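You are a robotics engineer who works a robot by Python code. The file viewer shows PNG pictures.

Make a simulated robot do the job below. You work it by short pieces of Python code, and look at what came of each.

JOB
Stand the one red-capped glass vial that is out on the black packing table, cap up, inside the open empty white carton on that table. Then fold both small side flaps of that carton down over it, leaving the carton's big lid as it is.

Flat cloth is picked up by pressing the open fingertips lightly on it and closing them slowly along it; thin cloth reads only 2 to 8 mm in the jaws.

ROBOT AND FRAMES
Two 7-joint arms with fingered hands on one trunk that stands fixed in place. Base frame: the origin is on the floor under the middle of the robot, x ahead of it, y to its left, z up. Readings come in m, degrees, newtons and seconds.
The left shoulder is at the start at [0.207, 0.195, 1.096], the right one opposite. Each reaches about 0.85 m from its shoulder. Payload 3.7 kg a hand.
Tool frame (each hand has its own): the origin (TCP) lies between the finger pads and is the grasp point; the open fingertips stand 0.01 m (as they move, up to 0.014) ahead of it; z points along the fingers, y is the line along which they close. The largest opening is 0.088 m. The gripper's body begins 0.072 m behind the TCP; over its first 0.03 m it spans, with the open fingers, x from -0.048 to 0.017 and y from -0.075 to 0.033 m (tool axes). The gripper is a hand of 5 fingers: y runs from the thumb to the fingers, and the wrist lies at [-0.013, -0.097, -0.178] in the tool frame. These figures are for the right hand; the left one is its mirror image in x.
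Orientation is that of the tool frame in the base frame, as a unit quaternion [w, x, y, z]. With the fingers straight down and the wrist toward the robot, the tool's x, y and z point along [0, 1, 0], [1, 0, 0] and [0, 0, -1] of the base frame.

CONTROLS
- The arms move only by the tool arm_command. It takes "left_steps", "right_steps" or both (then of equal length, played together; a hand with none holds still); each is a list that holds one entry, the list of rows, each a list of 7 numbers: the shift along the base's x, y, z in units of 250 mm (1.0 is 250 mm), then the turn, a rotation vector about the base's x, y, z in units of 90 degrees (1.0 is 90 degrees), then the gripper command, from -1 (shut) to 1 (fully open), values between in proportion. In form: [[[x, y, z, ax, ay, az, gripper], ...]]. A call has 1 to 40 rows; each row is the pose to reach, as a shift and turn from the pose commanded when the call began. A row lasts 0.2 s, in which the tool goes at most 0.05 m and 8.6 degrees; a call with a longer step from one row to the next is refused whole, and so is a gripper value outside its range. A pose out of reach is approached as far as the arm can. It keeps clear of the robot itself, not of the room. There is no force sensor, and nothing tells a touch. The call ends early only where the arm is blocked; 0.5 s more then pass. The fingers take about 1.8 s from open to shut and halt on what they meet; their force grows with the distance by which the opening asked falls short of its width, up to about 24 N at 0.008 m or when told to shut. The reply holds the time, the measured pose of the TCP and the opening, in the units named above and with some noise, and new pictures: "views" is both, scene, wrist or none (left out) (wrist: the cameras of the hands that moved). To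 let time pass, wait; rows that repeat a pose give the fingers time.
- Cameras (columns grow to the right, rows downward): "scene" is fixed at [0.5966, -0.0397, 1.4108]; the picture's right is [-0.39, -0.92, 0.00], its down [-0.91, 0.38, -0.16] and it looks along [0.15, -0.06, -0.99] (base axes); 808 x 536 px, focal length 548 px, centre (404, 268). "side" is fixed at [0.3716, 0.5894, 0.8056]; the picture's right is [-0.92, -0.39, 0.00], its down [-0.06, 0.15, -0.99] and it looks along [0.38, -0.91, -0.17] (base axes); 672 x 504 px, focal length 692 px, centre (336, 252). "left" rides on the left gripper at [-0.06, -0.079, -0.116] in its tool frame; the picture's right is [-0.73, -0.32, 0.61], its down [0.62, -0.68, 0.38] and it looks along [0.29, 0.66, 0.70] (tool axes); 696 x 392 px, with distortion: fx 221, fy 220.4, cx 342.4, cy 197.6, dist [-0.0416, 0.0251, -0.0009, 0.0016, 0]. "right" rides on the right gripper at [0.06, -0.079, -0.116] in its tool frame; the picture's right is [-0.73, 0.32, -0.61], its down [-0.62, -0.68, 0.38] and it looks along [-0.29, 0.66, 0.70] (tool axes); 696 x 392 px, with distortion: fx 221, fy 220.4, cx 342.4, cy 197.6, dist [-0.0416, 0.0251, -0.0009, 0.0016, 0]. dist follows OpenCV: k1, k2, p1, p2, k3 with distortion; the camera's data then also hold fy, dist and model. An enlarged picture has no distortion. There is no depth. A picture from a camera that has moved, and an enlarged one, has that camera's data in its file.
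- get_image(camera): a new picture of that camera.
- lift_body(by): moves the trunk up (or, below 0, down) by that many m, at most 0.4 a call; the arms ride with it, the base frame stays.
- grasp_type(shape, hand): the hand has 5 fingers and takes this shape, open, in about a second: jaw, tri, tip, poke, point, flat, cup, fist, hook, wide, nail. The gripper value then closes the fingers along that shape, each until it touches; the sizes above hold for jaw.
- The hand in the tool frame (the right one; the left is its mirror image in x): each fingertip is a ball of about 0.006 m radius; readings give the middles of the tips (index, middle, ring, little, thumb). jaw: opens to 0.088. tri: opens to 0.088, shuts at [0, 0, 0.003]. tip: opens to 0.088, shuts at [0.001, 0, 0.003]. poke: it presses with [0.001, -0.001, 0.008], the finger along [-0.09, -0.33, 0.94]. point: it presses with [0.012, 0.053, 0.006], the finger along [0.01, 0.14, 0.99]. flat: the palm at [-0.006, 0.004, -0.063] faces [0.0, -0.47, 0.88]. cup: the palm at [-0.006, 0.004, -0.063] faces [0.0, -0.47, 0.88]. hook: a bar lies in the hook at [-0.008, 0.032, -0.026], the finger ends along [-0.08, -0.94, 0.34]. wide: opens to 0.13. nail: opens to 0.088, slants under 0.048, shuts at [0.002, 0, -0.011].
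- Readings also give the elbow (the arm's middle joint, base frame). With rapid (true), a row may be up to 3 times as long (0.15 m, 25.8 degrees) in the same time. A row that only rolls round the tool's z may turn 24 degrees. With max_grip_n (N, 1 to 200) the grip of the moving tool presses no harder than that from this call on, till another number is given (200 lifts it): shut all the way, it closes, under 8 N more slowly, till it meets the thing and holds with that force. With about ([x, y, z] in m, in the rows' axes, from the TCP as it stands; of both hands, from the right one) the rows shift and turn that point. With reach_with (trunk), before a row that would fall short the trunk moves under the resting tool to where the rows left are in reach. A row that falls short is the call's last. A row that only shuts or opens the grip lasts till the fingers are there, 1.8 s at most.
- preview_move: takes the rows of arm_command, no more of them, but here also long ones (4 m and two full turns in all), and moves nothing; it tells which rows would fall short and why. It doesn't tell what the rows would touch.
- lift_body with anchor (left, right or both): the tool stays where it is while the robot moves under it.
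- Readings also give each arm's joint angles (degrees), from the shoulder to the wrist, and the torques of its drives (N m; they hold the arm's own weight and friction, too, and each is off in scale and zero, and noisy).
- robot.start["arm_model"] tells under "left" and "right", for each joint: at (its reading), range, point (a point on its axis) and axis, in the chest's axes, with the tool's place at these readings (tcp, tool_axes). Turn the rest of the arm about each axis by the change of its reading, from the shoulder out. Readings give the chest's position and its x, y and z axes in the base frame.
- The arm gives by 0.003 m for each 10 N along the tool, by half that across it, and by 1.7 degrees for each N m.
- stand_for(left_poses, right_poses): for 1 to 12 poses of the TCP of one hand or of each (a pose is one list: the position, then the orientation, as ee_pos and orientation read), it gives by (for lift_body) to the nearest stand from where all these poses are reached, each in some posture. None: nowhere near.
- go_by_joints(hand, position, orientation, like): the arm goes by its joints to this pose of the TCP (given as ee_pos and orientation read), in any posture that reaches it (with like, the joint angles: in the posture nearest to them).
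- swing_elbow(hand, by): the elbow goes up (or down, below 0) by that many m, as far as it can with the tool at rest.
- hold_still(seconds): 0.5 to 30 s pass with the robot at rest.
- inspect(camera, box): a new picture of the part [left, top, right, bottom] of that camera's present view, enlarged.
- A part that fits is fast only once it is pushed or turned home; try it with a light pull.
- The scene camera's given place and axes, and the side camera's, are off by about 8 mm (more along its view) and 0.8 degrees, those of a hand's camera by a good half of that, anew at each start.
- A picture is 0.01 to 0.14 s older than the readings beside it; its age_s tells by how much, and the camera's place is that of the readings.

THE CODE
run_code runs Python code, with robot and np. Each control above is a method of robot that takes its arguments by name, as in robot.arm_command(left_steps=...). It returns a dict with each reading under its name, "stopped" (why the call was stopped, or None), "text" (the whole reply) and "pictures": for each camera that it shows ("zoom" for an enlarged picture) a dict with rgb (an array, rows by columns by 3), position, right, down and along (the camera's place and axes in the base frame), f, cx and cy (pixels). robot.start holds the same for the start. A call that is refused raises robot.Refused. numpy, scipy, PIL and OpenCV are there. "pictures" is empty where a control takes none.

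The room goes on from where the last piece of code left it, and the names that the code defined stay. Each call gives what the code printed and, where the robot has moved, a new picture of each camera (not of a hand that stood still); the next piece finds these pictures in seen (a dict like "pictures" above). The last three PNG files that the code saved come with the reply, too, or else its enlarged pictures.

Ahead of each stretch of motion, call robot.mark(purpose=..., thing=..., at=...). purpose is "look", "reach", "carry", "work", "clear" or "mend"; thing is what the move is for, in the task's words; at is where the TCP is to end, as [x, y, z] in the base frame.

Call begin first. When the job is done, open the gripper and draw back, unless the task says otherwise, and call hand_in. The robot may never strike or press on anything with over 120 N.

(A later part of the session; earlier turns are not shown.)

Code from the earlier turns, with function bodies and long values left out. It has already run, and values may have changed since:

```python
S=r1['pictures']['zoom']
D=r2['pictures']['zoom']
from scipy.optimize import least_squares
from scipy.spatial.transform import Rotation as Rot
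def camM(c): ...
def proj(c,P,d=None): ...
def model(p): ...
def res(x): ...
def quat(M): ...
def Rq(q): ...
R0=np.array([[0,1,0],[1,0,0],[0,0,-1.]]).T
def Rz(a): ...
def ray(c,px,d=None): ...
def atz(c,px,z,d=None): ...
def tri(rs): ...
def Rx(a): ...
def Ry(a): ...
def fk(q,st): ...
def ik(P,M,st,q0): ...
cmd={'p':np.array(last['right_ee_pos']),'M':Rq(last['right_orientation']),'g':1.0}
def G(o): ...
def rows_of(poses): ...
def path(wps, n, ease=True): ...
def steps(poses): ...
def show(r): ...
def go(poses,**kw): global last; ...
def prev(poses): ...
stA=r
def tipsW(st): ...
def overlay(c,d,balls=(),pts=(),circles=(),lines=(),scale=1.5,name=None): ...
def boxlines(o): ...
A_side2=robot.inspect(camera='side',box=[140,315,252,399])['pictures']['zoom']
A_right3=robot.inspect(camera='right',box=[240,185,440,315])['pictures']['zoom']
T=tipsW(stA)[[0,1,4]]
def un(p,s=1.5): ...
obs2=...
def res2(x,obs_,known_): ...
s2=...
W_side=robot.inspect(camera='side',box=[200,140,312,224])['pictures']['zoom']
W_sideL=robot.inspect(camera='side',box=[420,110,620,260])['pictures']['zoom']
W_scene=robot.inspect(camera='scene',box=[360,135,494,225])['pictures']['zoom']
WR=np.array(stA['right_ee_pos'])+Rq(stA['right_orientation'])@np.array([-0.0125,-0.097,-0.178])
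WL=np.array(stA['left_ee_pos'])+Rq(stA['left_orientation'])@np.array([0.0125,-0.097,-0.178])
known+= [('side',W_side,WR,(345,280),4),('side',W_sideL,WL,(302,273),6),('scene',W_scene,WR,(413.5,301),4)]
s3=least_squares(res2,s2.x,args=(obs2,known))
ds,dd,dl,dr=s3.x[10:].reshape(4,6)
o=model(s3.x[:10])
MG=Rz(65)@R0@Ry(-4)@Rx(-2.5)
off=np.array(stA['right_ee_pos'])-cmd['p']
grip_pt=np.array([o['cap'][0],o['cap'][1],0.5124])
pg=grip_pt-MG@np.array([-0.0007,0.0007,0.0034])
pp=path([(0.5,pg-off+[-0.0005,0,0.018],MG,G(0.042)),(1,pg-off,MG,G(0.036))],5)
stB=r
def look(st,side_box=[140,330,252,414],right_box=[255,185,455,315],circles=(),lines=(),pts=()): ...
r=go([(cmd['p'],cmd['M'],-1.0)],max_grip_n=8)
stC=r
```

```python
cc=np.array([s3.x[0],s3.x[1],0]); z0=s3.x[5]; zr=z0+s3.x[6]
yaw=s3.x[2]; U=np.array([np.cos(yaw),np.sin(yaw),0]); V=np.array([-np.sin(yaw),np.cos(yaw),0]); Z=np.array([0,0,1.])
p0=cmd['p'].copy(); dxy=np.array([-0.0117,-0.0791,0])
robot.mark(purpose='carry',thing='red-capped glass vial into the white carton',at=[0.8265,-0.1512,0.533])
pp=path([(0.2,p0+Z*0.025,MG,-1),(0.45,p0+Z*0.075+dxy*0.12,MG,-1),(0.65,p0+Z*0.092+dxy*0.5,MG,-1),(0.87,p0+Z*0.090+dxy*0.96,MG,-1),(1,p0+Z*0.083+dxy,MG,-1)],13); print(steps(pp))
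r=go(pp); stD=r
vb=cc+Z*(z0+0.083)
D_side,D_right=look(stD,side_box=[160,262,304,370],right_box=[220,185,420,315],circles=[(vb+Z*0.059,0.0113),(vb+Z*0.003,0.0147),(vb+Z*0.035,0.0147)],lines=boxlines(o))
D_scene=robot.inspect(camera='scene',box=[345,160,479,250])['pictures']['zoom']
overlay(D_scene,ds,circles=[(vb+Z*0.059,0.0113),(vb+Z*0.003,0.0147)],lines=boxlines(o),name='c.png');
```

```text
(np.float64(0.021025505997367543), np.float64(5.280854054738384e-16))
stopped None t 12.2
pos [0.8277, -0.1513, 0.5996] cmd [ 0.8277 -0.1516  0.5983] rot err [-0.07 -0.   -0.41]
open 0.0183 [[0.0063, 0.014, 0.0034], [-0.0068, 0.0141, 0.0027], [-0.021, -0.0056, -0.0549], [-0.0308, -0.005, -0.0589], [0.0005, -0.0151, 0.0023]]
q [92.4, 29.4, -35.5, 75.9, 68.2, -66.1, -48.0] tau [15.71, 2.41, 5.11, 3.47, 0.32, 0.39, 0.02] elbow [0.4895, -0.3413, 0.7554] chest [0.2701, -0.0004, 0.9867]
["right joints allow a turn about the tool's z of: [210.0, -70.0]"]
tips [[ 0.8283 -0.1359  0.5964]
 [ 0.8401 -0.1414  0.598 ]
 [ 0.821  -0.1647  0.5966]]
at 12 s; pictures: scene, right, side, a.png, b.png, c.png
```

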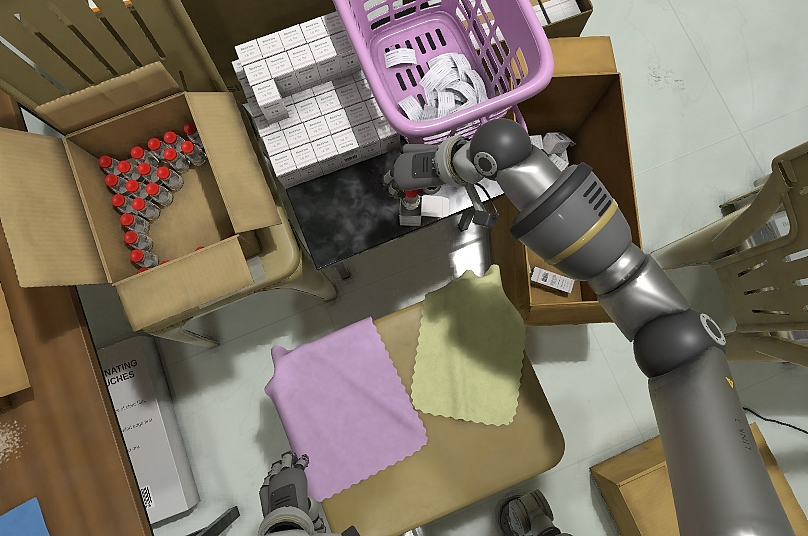

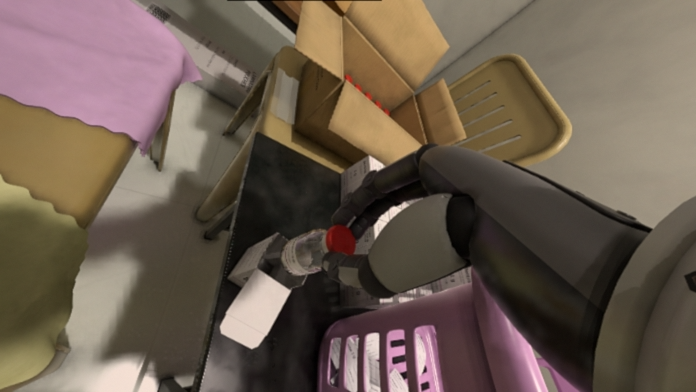

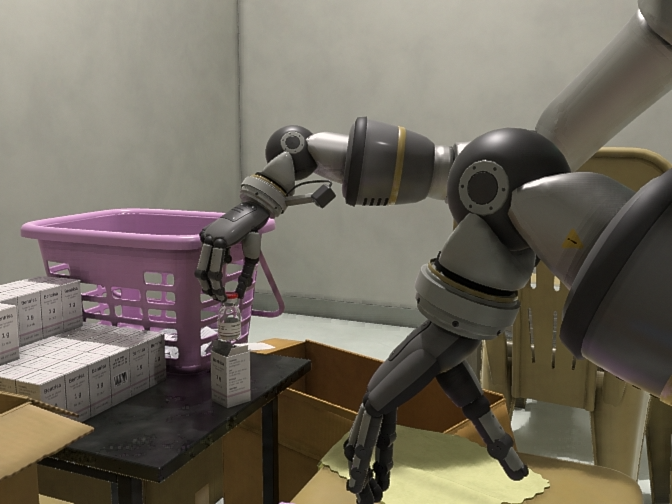

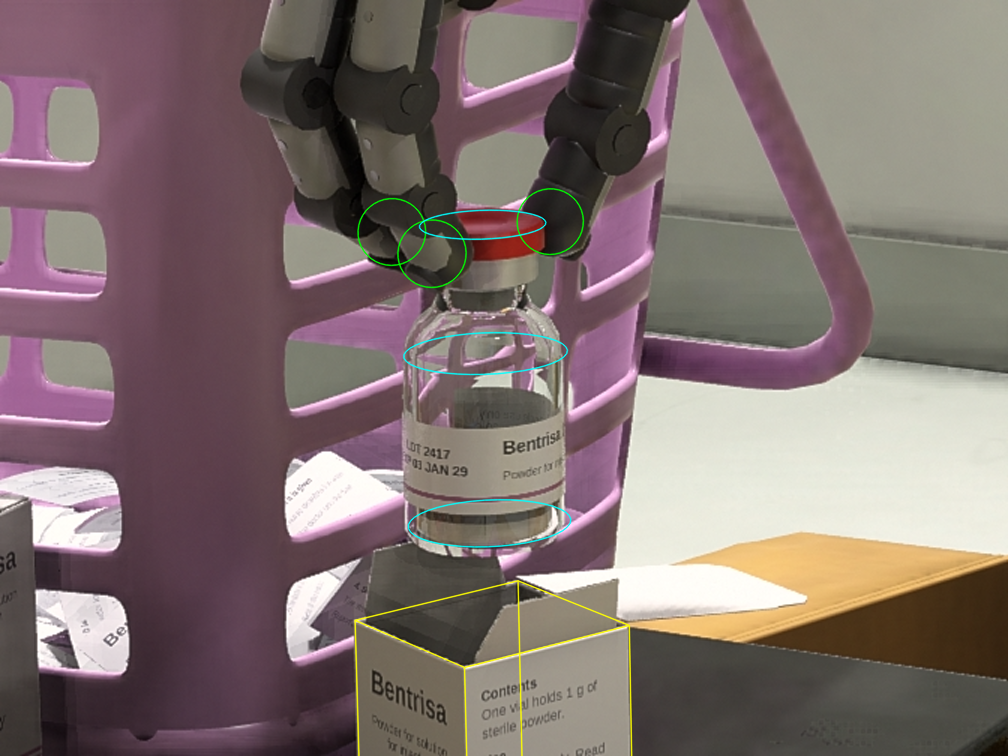

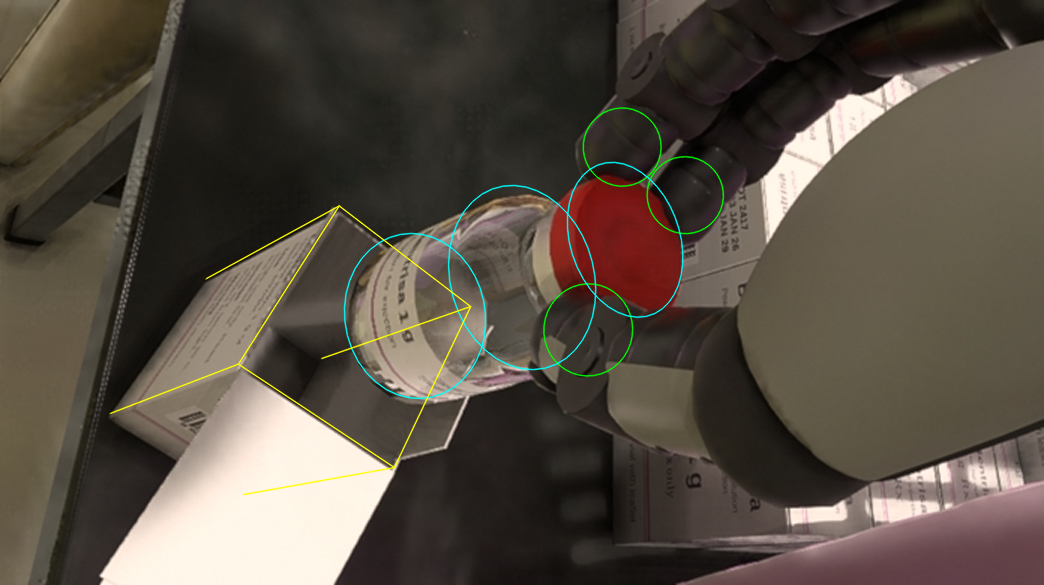

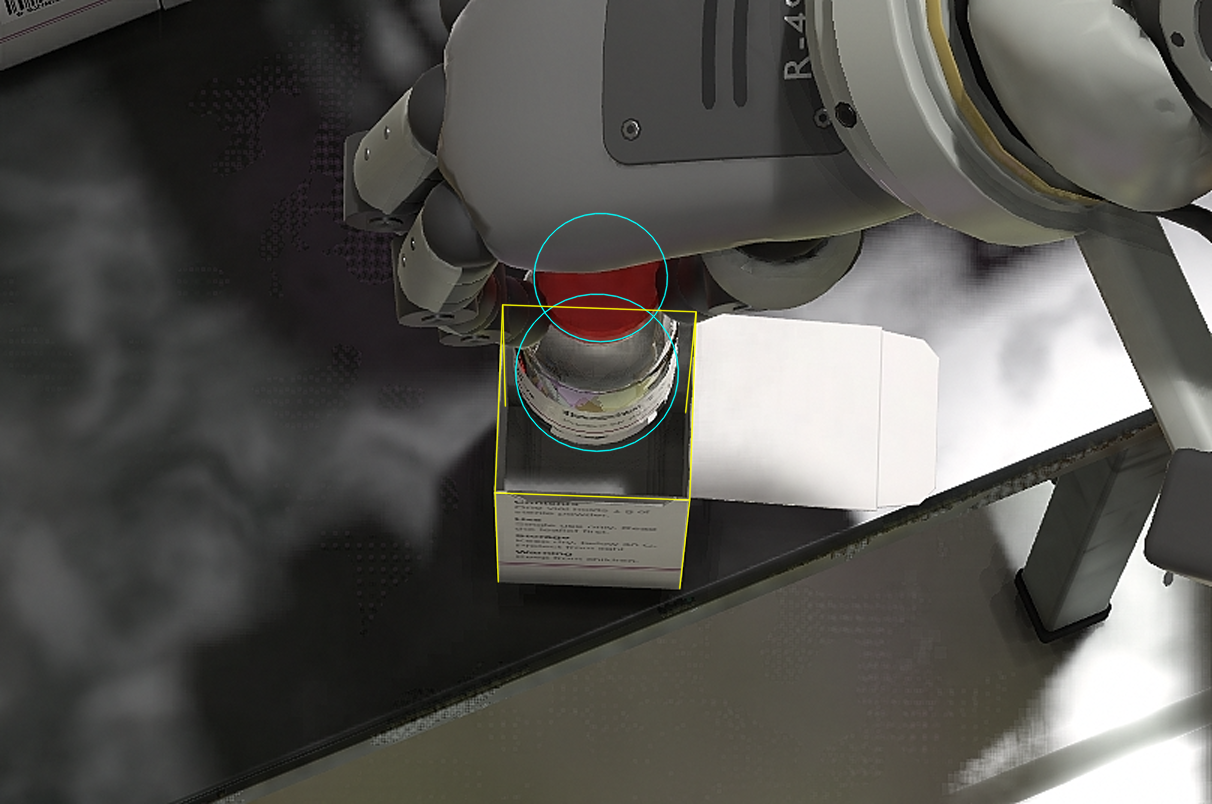

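```python
p1=cmd['p']-U*0.0008
pend=np.r_[p1[:2],0.5340]
robot.mark(purpose='carry',thing='red-capped glass vial into the white carton',at=[float(v) for v in pend])
pp=path([(0.2,p1-Z*0.008,MG,-1),(1,pend,MG,-1)],10); print(steps(pp))
r=go(pp); stE=r
vb=cc+Z*(z0+0.019)
E_side,E_right=look(stE,side_box=[176,305,288,389],right_box=[230,185,430,315],circles=[(vb+Z*0.059,0.0113)],lines=boxlines(o))
E_scene=robot.inspect(camera='scene',box=[345,160,479,250])['pictures']['zoom']
overlay(E_scene,ds,circles=[(vb+Z*0.059,0.0113)],lines=boxlines(o),name='c.png');
```

```text
(np.float64(0.008816101981505065), np.float64(0.0))
stopped None t 14.6
pos [0.826, -0.151, 0.5348] cmd [ 0.8269 -0.1512  0.534 ] rot err [-0.08 -0.01 -0.3 ]
open 0.0191 [[0.0072, 0.015, 0.0031], [-0.0083, 0.0136, 0.0026], [-0.021, -0.0032, -0.055], [-0.0308, -0.005, -0.0589], [0.001, -0.0153, 0.0023]]
q [89.7, 25.8, -36.0, 66.8, 68.5, -60.0, -56.2] tau [15.14, 1.96, 4.25, 3.37, 0.32, 0.37, -0.02] elbow [0.4823, -0.3242, 0.7384] chest [0.2701, -0.0004, 0.9867]
["right joints allow a turn about the tool's z of: [190.0, -50.0]"]
tips [[ 0.8261 -0.1343  0.5318]
 [ 0.8395 -0.1422  0.5334]
 [ 0.8188 -0.1644  0.5318]]
at 15 s; pictures: scene, right, side, a.png, b.png, c.png
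```

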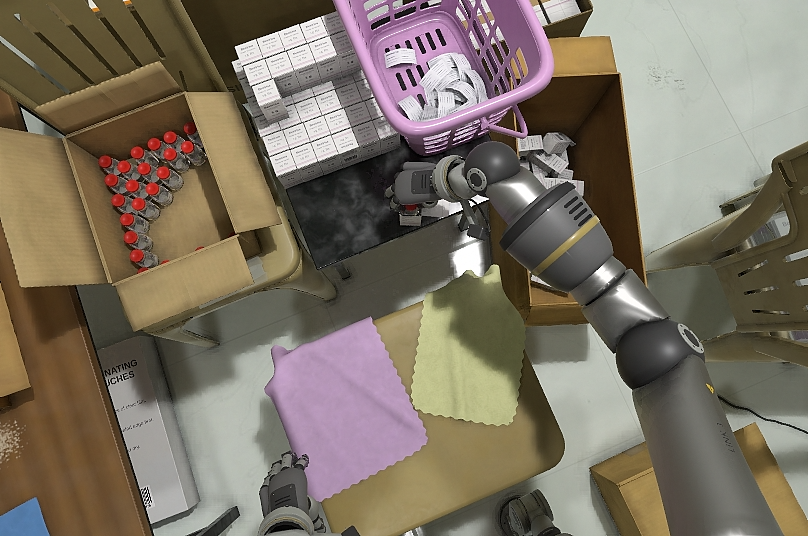

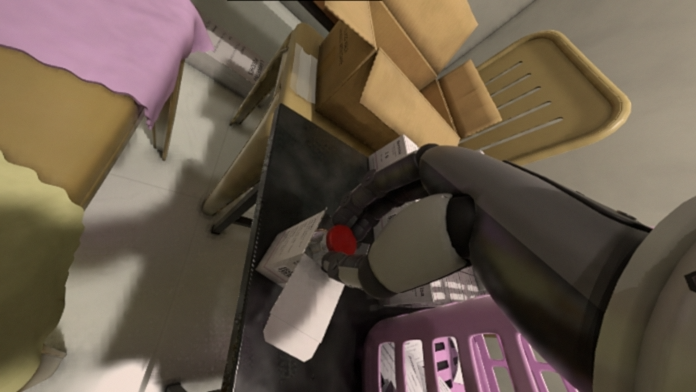

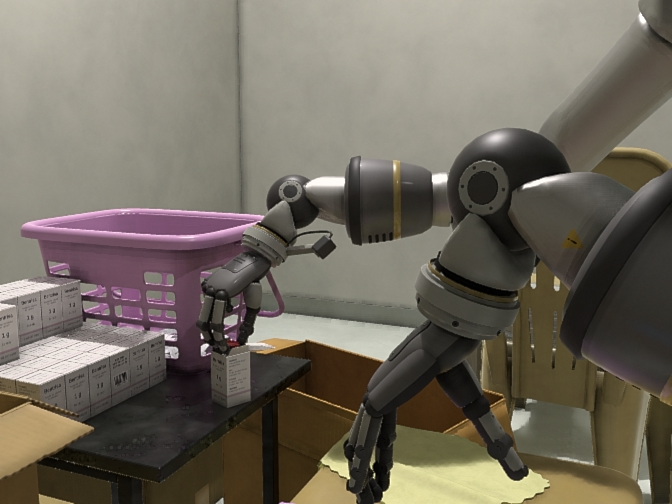

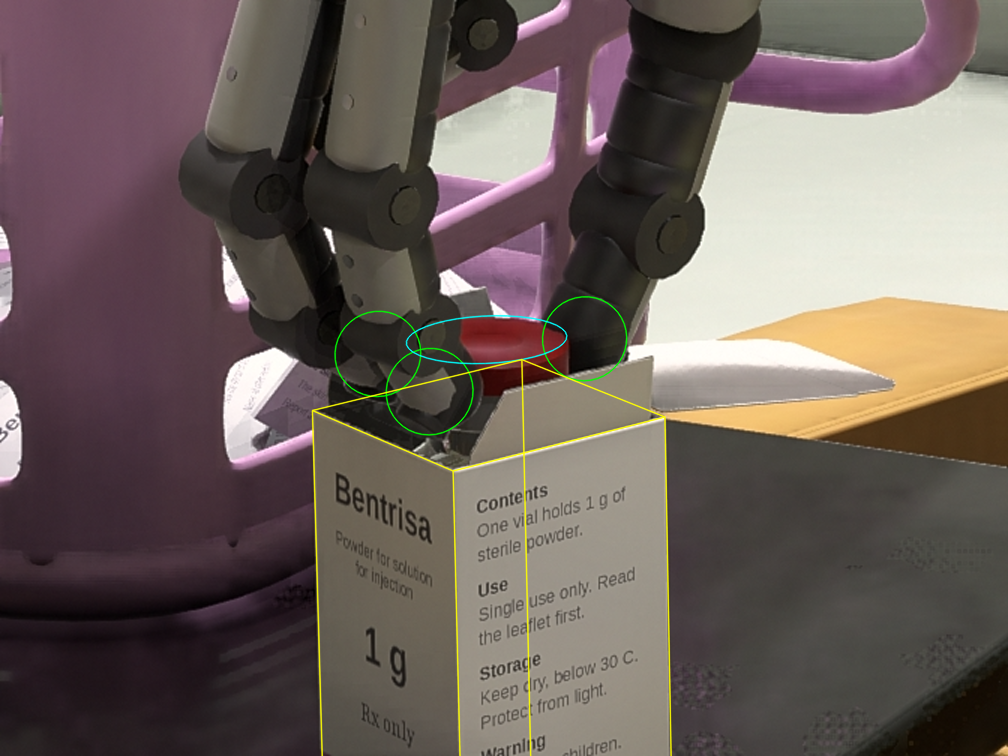

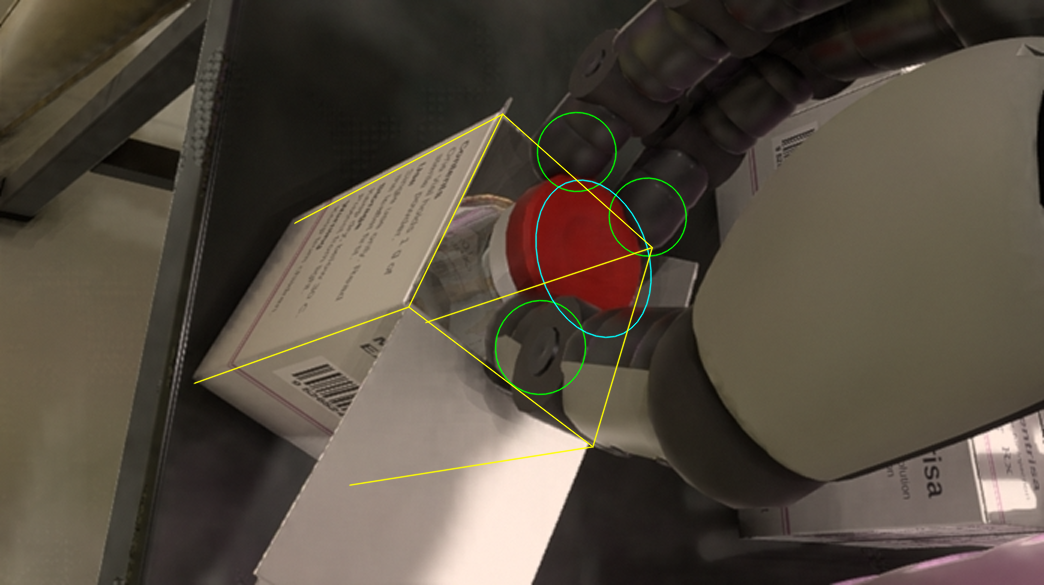

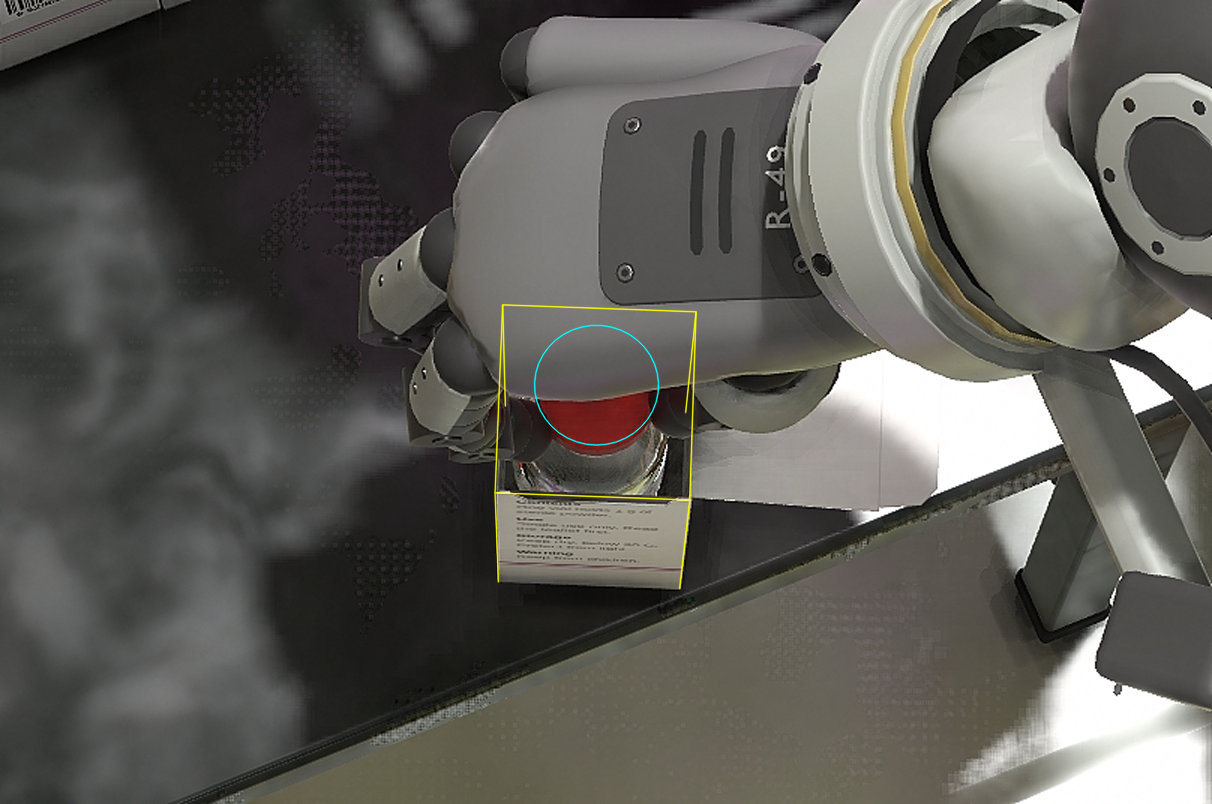

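```python
robot.mark(purpose='clear',thing='red-capped glass vial',at=[float(v) for v in cmd['p']])
r=go([(cmd['p'],cmd['M'],G(0.029))]); stF=r
vb=cc+Z*(z0+0.001)
F_side,F_right=look(stF,side_box=[176,320,288,410],right_box=[230,185,430,315],circles=[(vb+Z*0.059,0.0113)],lines=boxlines(o))
F_scene=robot.inspect(camera='scene',box=[345,160,479,250])['pictures']['zoom']
overlay(F_scene,ds,circles=[(vb+Z*0.059,0.0113)],lines=boxlines(o),name='c.png');
```

```text
stopped None t 16.1
pos [0.826, -0.1511, 0.535] cmd [ 0.8269 -0.1512  0.534 ] rot err [-0.21 -0.09 -0.3 ]
open 0.029 [[0.0082, 0.0197, 0.0028], [-0.0086, 0.0202, 0.0033], [-0.0211, -0.0042, -0.0516], [-0.0306, -0.0066, -0.0558], [-0.0001, -0.0202, 0.0023]]
q [89.7, 25.8, -36.0, 66.8, 68.4, -60.0, -56.2] tau [15.44, 2.28, 4.32, 3.46, 0.33, 0.28, 0.03] elbow [0.4823, -0.3242, 0.7384] chest [0.2701, -0.0004, 0.9867]
["right joints allow a turn about the tool's z of: [190.0, -50.0]"]
tips [[ 0.8272 -0.1298  0.5324]
 [ 0.8426 -0.1365  0.5332]
 [ 0.8177 -0.1694  0.5319]]
at 16 s; pictures: scene, right, side, a.png, b.png, c.png
```

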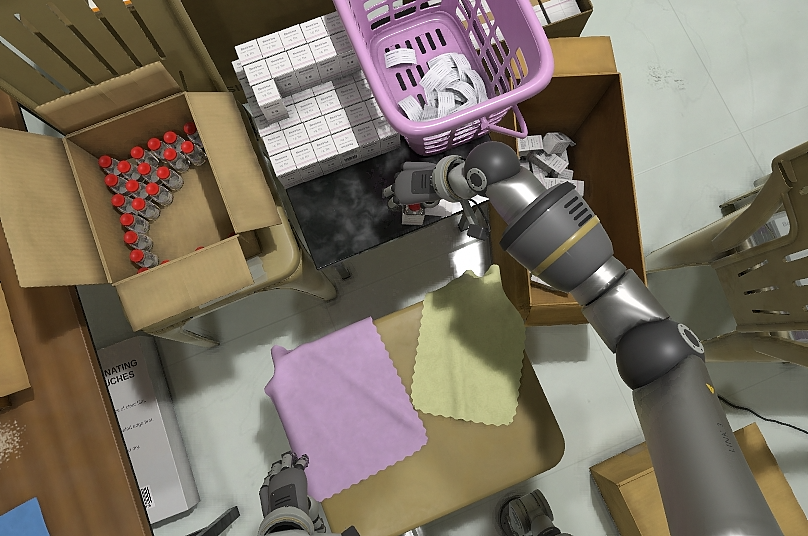

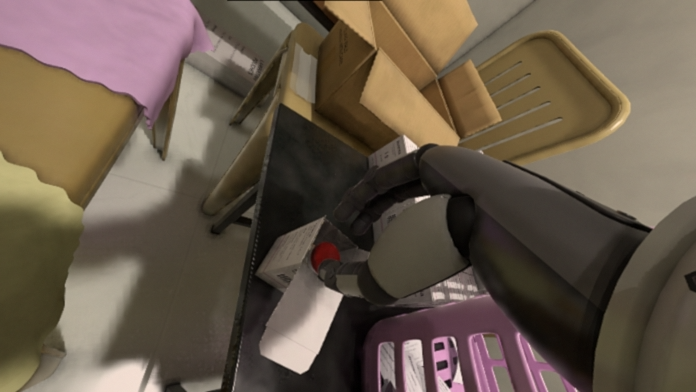

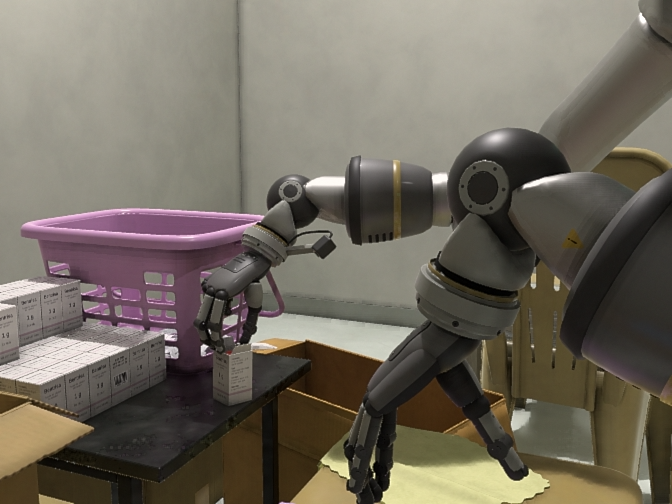

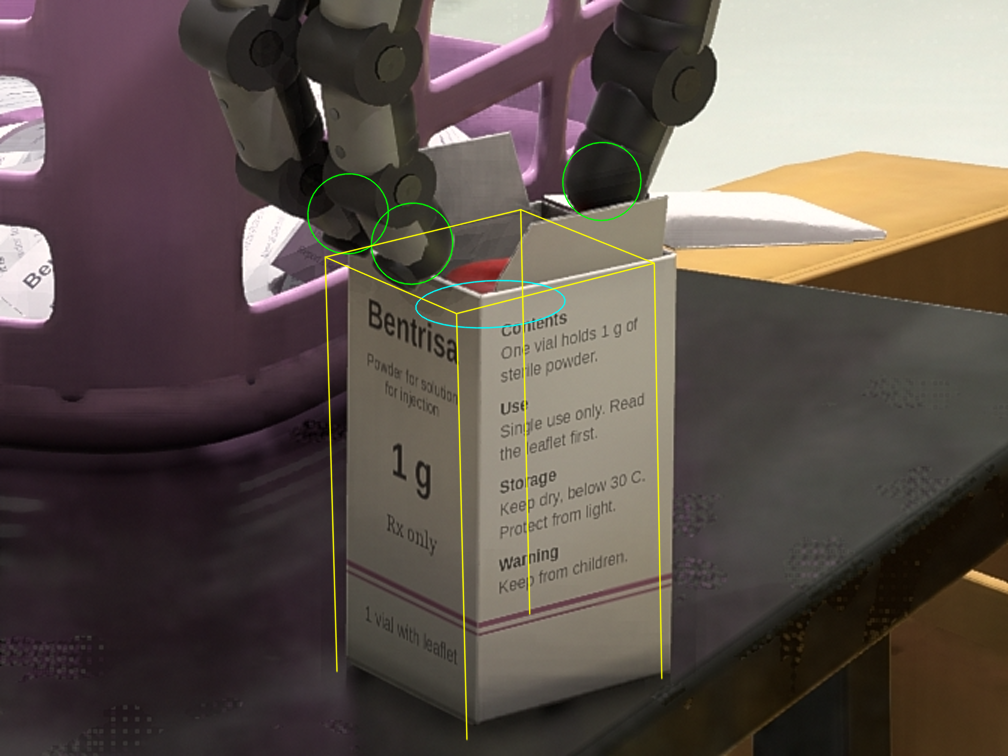

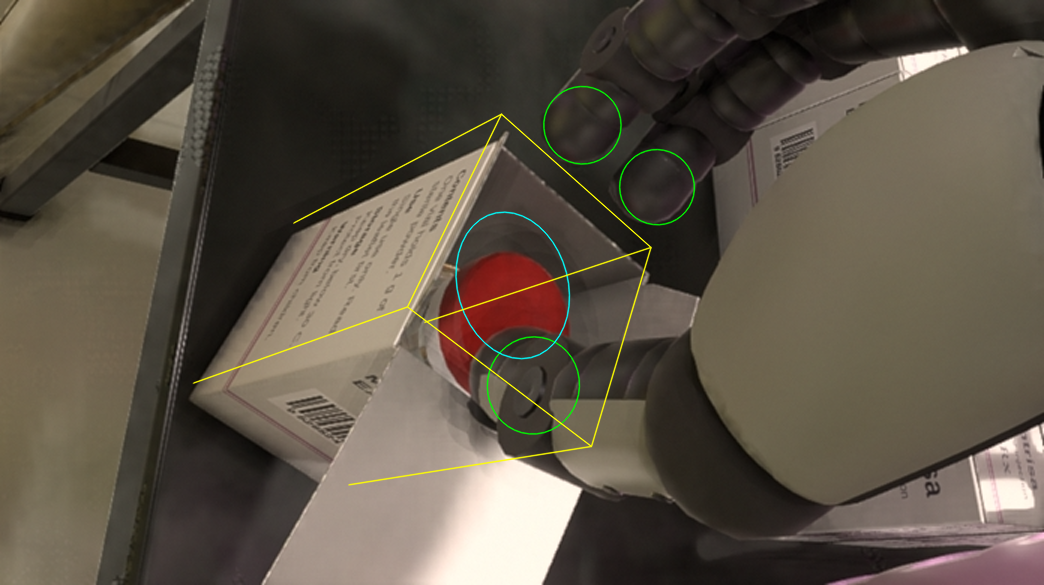

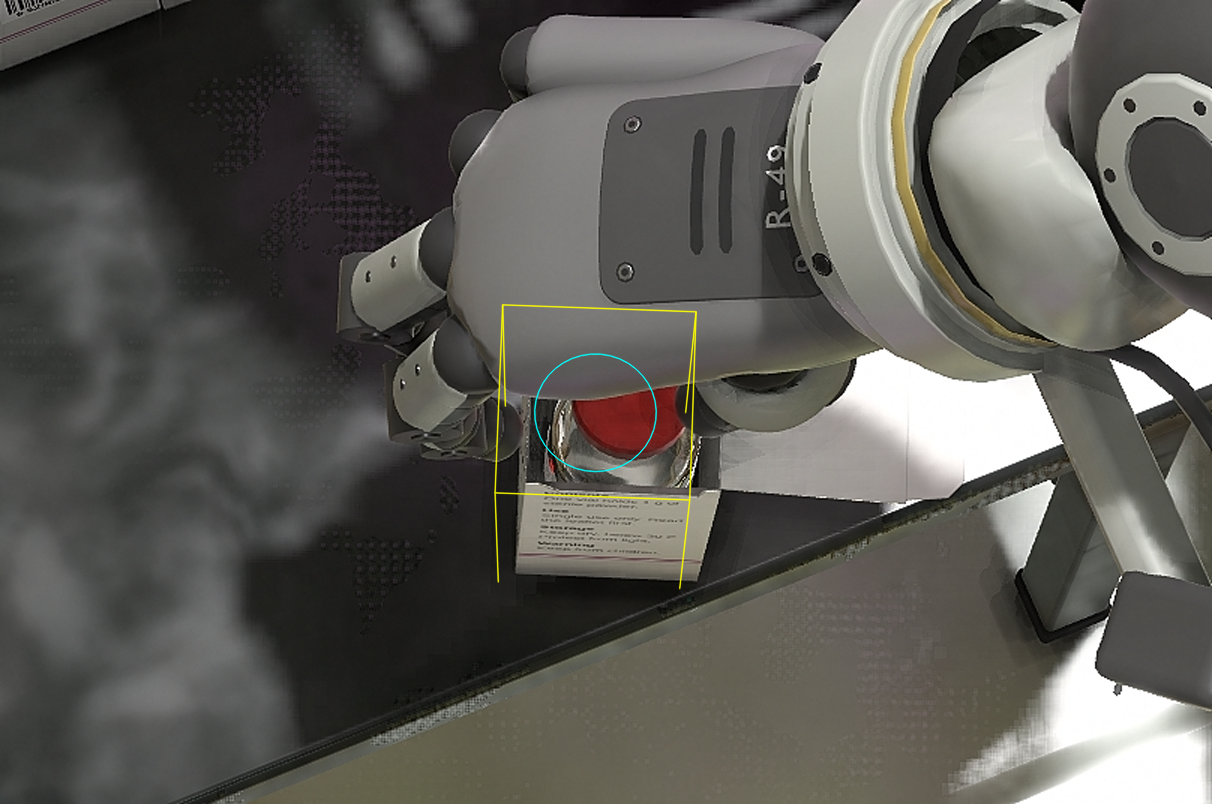

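```python
F_side=robot.inspect(camera='side',box=[176,325,288,412])['pictures']['zoom']
F_right=robot.inspect(camera='right',box=[230,195,430,325])['pictures']['zoom']
F_scene=robot.inspect(camera='scene',box=[345,160,479,250])['pictures']['zoom']
for c,d,n in ((F_side,dd,'a.png'),(F_right,dr,'b.png'),(F_scene,ds,'c.png')): overlay(c,d,name=n)
```

```text
at 16 s; pictures: a.png, b.png, c.png
```

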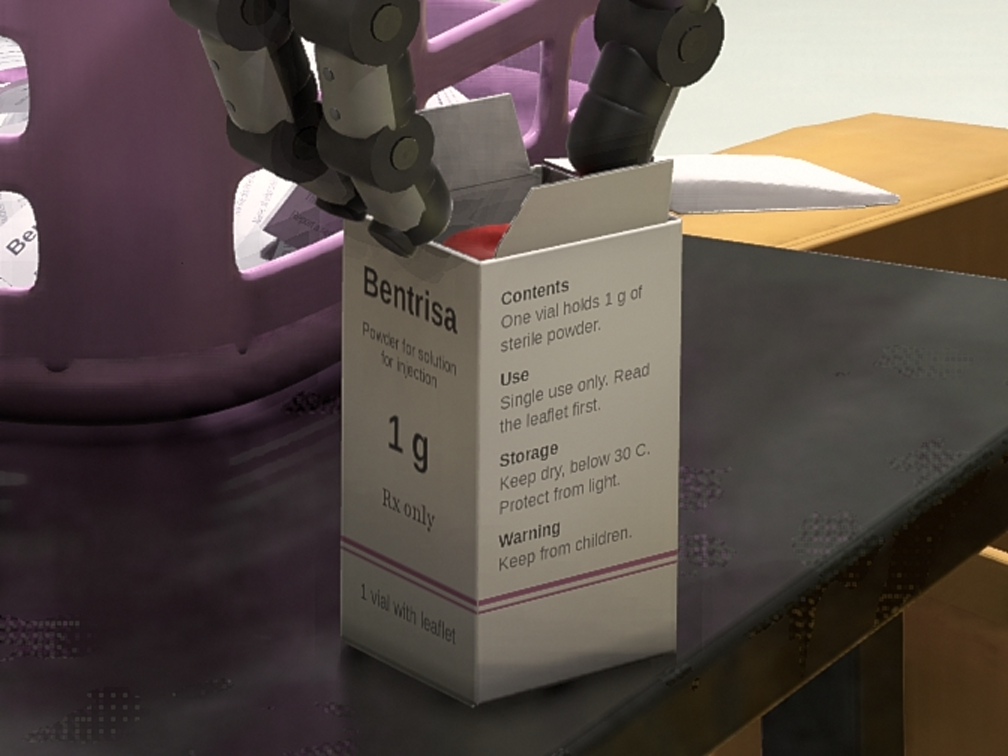

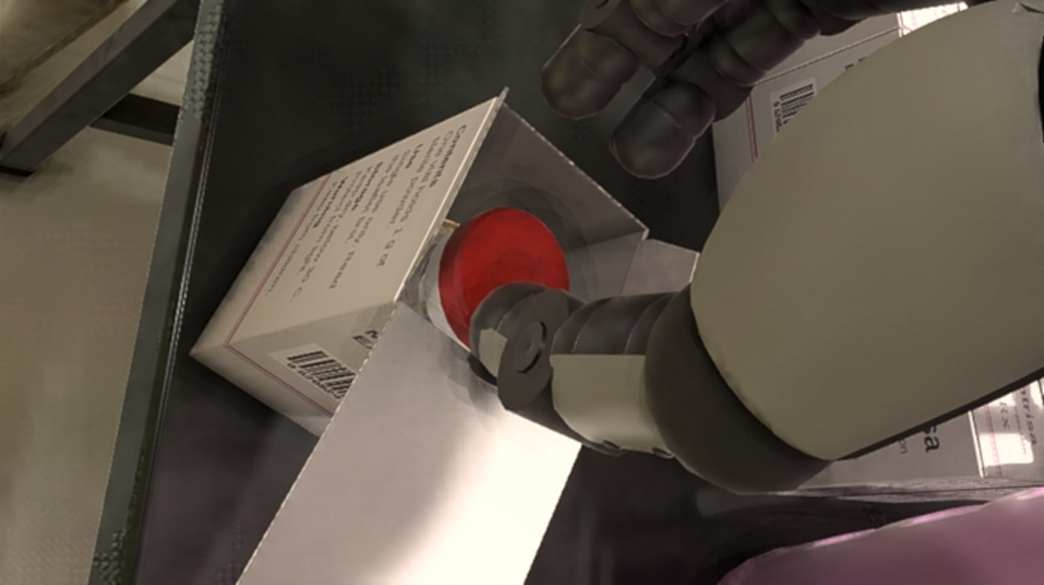

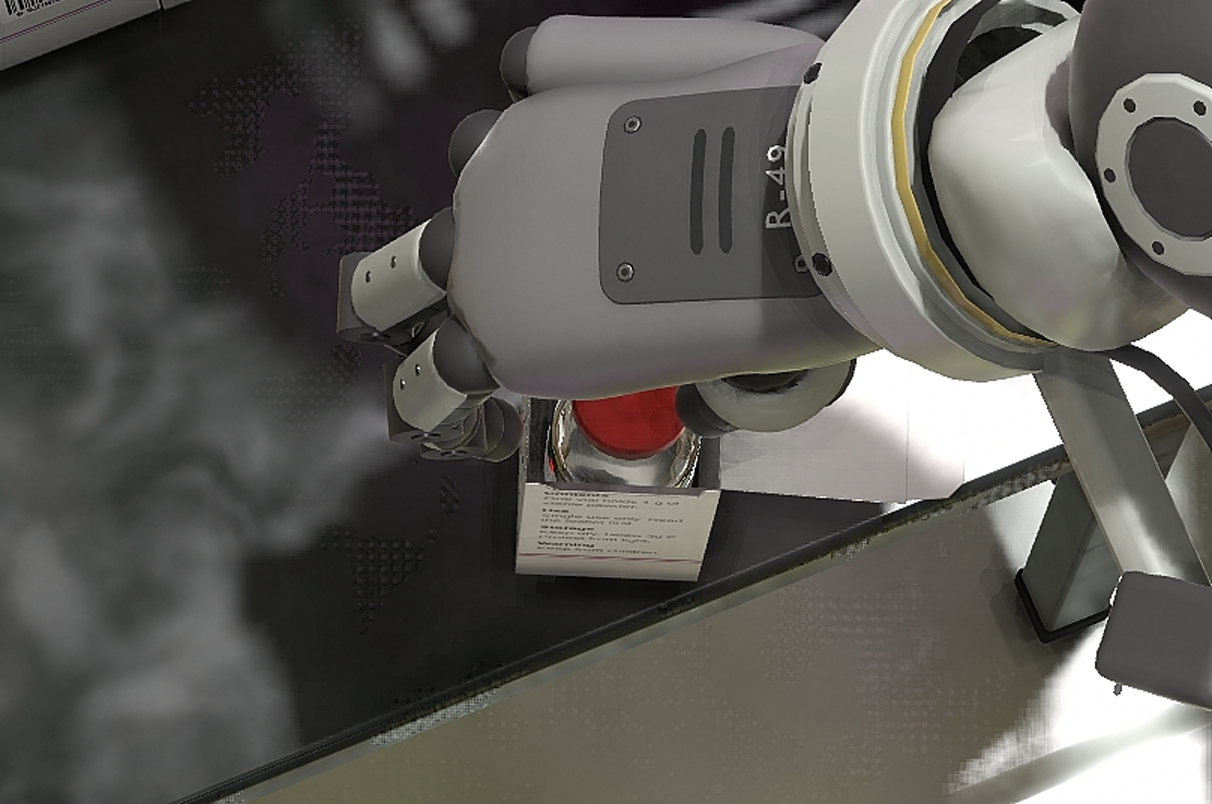

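```python
W_,H_=0.03585,0.067
def boxm(x):
    Rm=Rz(np.degrees(x[3]))@Rot.from_rotvec([x[4],x[5],0]).as_matrix(); o={}
    for n,a,b in (('A',1,1),('B',1,-1),('C',-1,-1),('D',-1,1)):
        o[n+'b']=x[:3]+Rm@np.array([a*W_/2,b*W_/2,0]); o[n]=o[n+'b']+Rm[:,2]*H_
    return o
def fitbox(ob):
    f=lambda x:np.concatenate([(proj(c,boxm(x)[k],d)-un(px))/w for c,d,w,pts in ob for k,px in pts.items()])
    s=least_squares(f,np.r_[0.827,-0.151,0.4565,-0.435,0,0]); print(s.x[:3],np.degrees(s.x[3:]),s.fun.round(1)); return s.x
xb=fitbox([(F_side,dd,1,dict(A=(345,219),D=(481,262),C=(683,217),B=(545,165),Db=(474,706),Cb=(676,652),Ab=(341,645))),
 (F_scene,ds,1,dict(D=(525,483),C=(721,490),Db=(515,573),Cb=(697,581))),
 (F_right,dr,4,dict(A=(648,231),C=(398,301),B=(583,447),Cb=(190,353),Db=(296,189)))])
ob=boxm(xb)
for k in ob: print(k,ob[k])
top=np.mean([ob[k] for k in 'ABCD'],0)
for c,d,n in ((F_side,dd,'a.png'),(F_right,dr,'b.png'),(F_scene,ds,'c.png')): overlay(c,d,name=n,lines=boxlines(ob),circles=[(np.r_[top[:2],z],0.0113) for z in (0.516,0.520)])
```

```text
[ 0.8271 -0.1545  0.4564] [-24.4976   2.1611   0.482 ] [-1.5 -6.7 -0.7  1.4 -0.8  2.7 -1.6  2.4  2.7  1.5  1.2  1.1  0.9 -2.7  0.6 -0.6 -0.3 -0.2 -0.6  1.  -1.   0.3  0.6  0.6  0.2  1.5  0.5 -0.3 -0.1  1.1 -0.5
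  0.8]
Ab [ 0.8508 -0.1457  0.4569]
A [ 0.8503 -0.1482  0.5238]
Bb [ 0.8359 -0.1783  0.4555]
B [ 0.8354 -0.1808  0.5225]
Cb [ 0.8033 -0.1634  0.4558]
C [ 0.8028 -0.1659  0.5228]
Db [ 0.8182 -0.1308  0.4572]
D [ 0.8176 -0.1333  0.5241]
at 16 s; pictures: a.png, b.png, c.png
```

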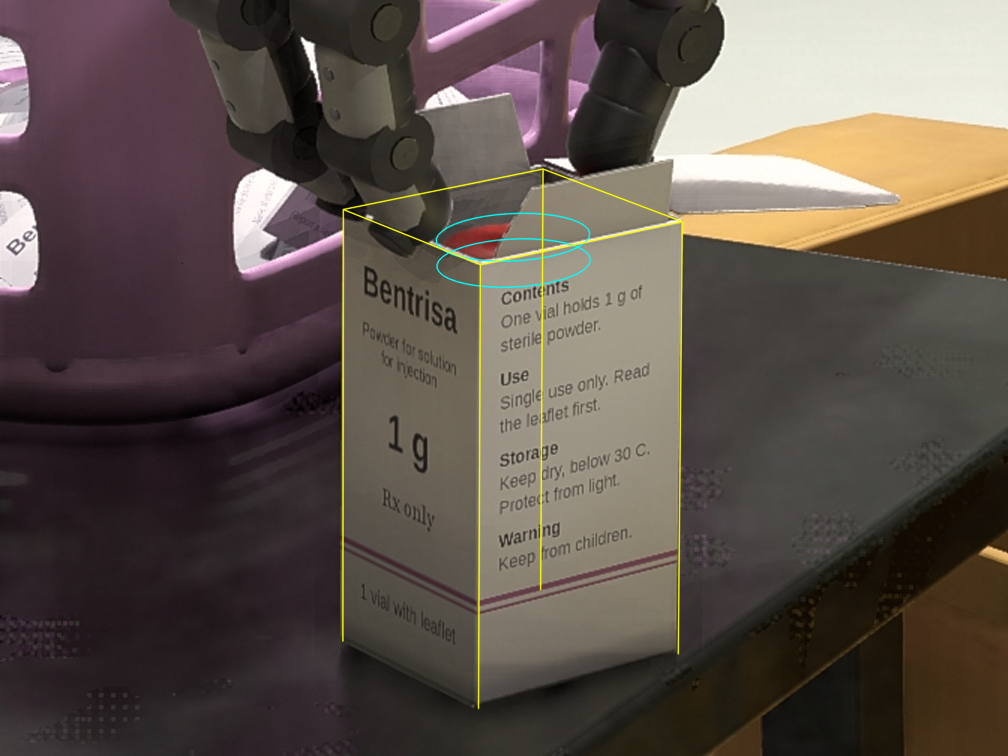

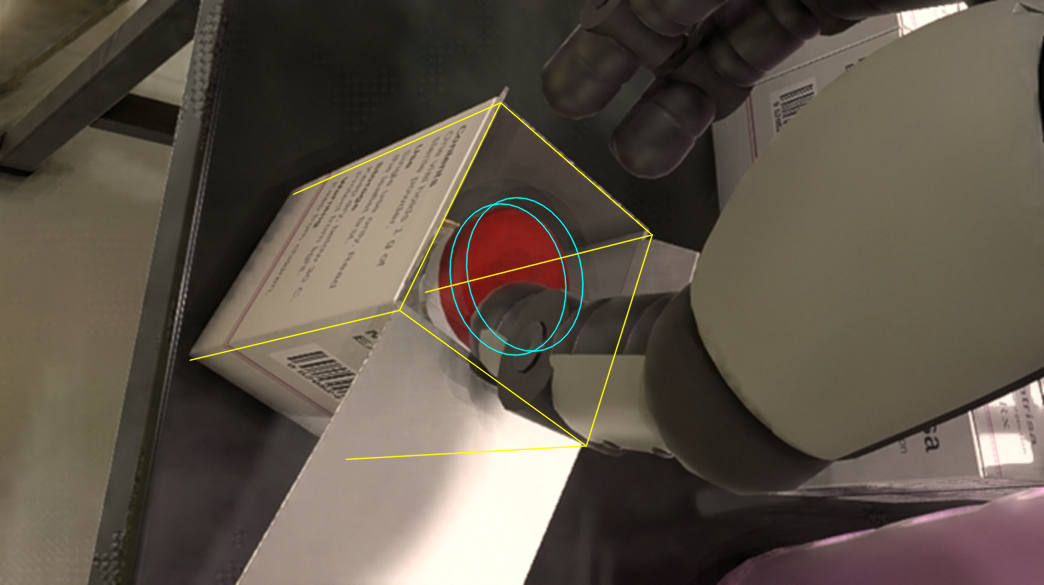

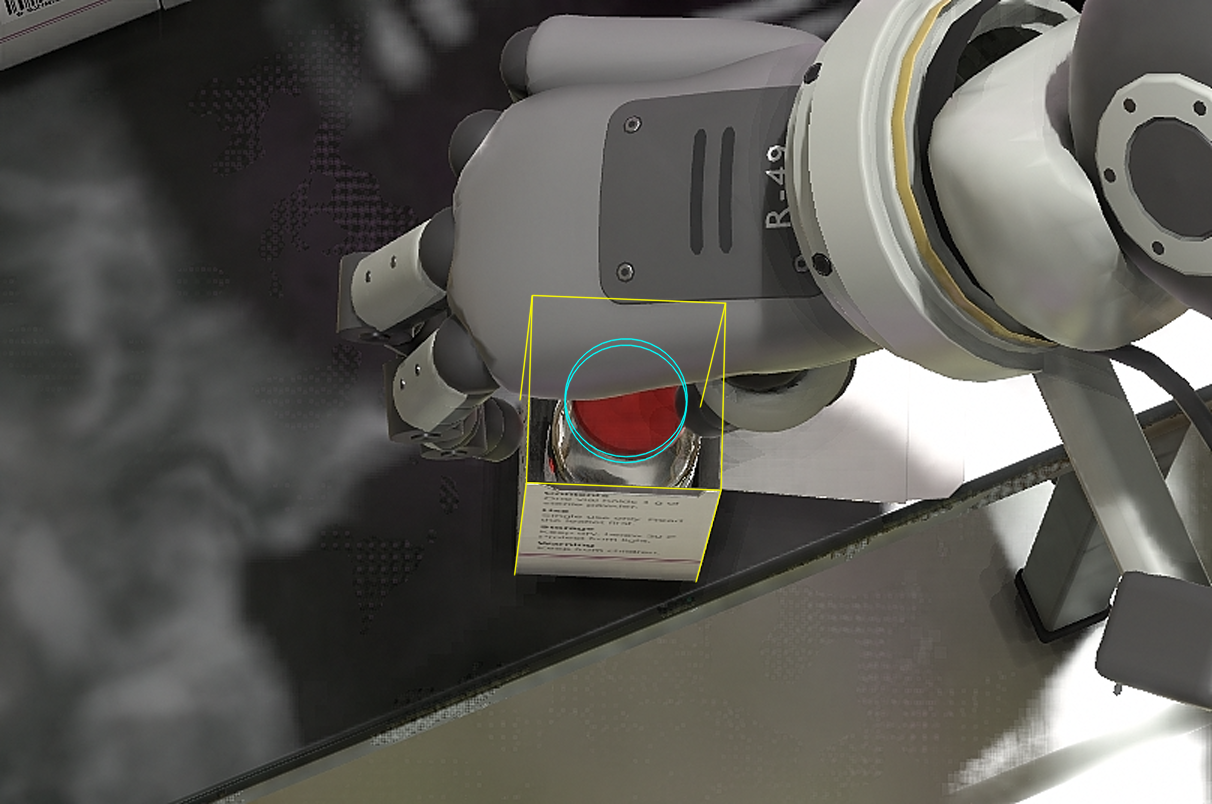

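```python
MF=Rz(-24.7)@R0@Rx(-1)
p0=cmd['p'].copy(); hov=np.array([0.8277,-0.1545,0.551])
robot.mark(purpose='clear',thing='red-capped glass vial',at=[float(v) for v in p0+V*0.002+Z*0.02])
g0=cmd['g']
up=[(p0+V*0.0015+Z*0.003,MG,g0),(p0+V*0.002+Z*0.010,MG,g0),(p0+V*0.002+Z*0.019,MG,g0)]
rv=Rot.from_matrix(MF@MG.T).as_rotvec(); n=13; turn=[]
for i in range(1,n+1):
    t=i/n; s=0.6*t+0.4*(3*t*t-2*t**3)
    p=up[-1][0]*(1-s)+hov*s+np.sin(np.pi*t)*np.array([-0.004,0,0.007])
    turn.append((p,Rot.from_rotvec(rv*s).as_matrix()@MG,G(0.029+0.021*min(1,i/4))))
prev(up+turn)
robot.mark(purpose='reach',thing='both small side flaps of the carton',at=[0.827,-0.1545,0.537])
r=go(up+turn); stG=r
G_side=robot.inspect(camera='side',box=[170,318,296,412])['pictures']['zoom']
G_right=robot.inspect(camera='right',box=[220,185,420,325])['pictures']['zoom']
G_scene=robot.inspect(camera='scene',box=[345,160,479,250])['pictures']['zoom']
ob=boxm(np.r_[0.8271,-0.1545,0.4565,np.radians(-24.5),0,0])
for c,d,n in ((G_side,dd,'a.png'),(G_right,dr,'b.png'),(G_scene,ds,'c.png')): overlay(c,d,name=n,lines=boxlines(ob),balls=tipsW(r)[[0,1,4]])
```

```text
(np.float64(0.009000000000000008), np.float64(8.284035174423156))
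every row is in reach
right fingertips at the last pose, as now bent (base frame): [[0.849, -0.156, 0.549], [0.842, -0.17, 0.549], [0.813, -0.171, 0.602], [0.807, -0.178, 0.607], [0.809, -0.146, 0.549]]
stopped None t 19.8
pos [0.8271, -0.155, 0.5517] cmd [ 0.8277 -0.1545  0.551 ] rot err [-0.3  -0.1   0.04]
open 0.0482 [[0.0078, 0.0309, 0.002], [-0.0072, 0.0313, 0.0033], [-0.0203, -0.0057, -0.0464], [-0.0306, -0.0069, -0.0523], [0.0003, -0.0306, 0.0025]]
q [79.5, 12.0, -28.2, 84.0, -7.1, -78.0, 51.1] tau [14.48, -0.56, 2.77, 4.02, -0.22, 0.36, -0.02] elbow [0.4518, -0.2512, 0.6892] chest [0.27, -0.0004, 0.9865]
["right joints allow a turn about the tool's z of: [90.0, -140.0]"]
at 20 s; pictures: scene, right, side, a.png, b.png, c.png
```

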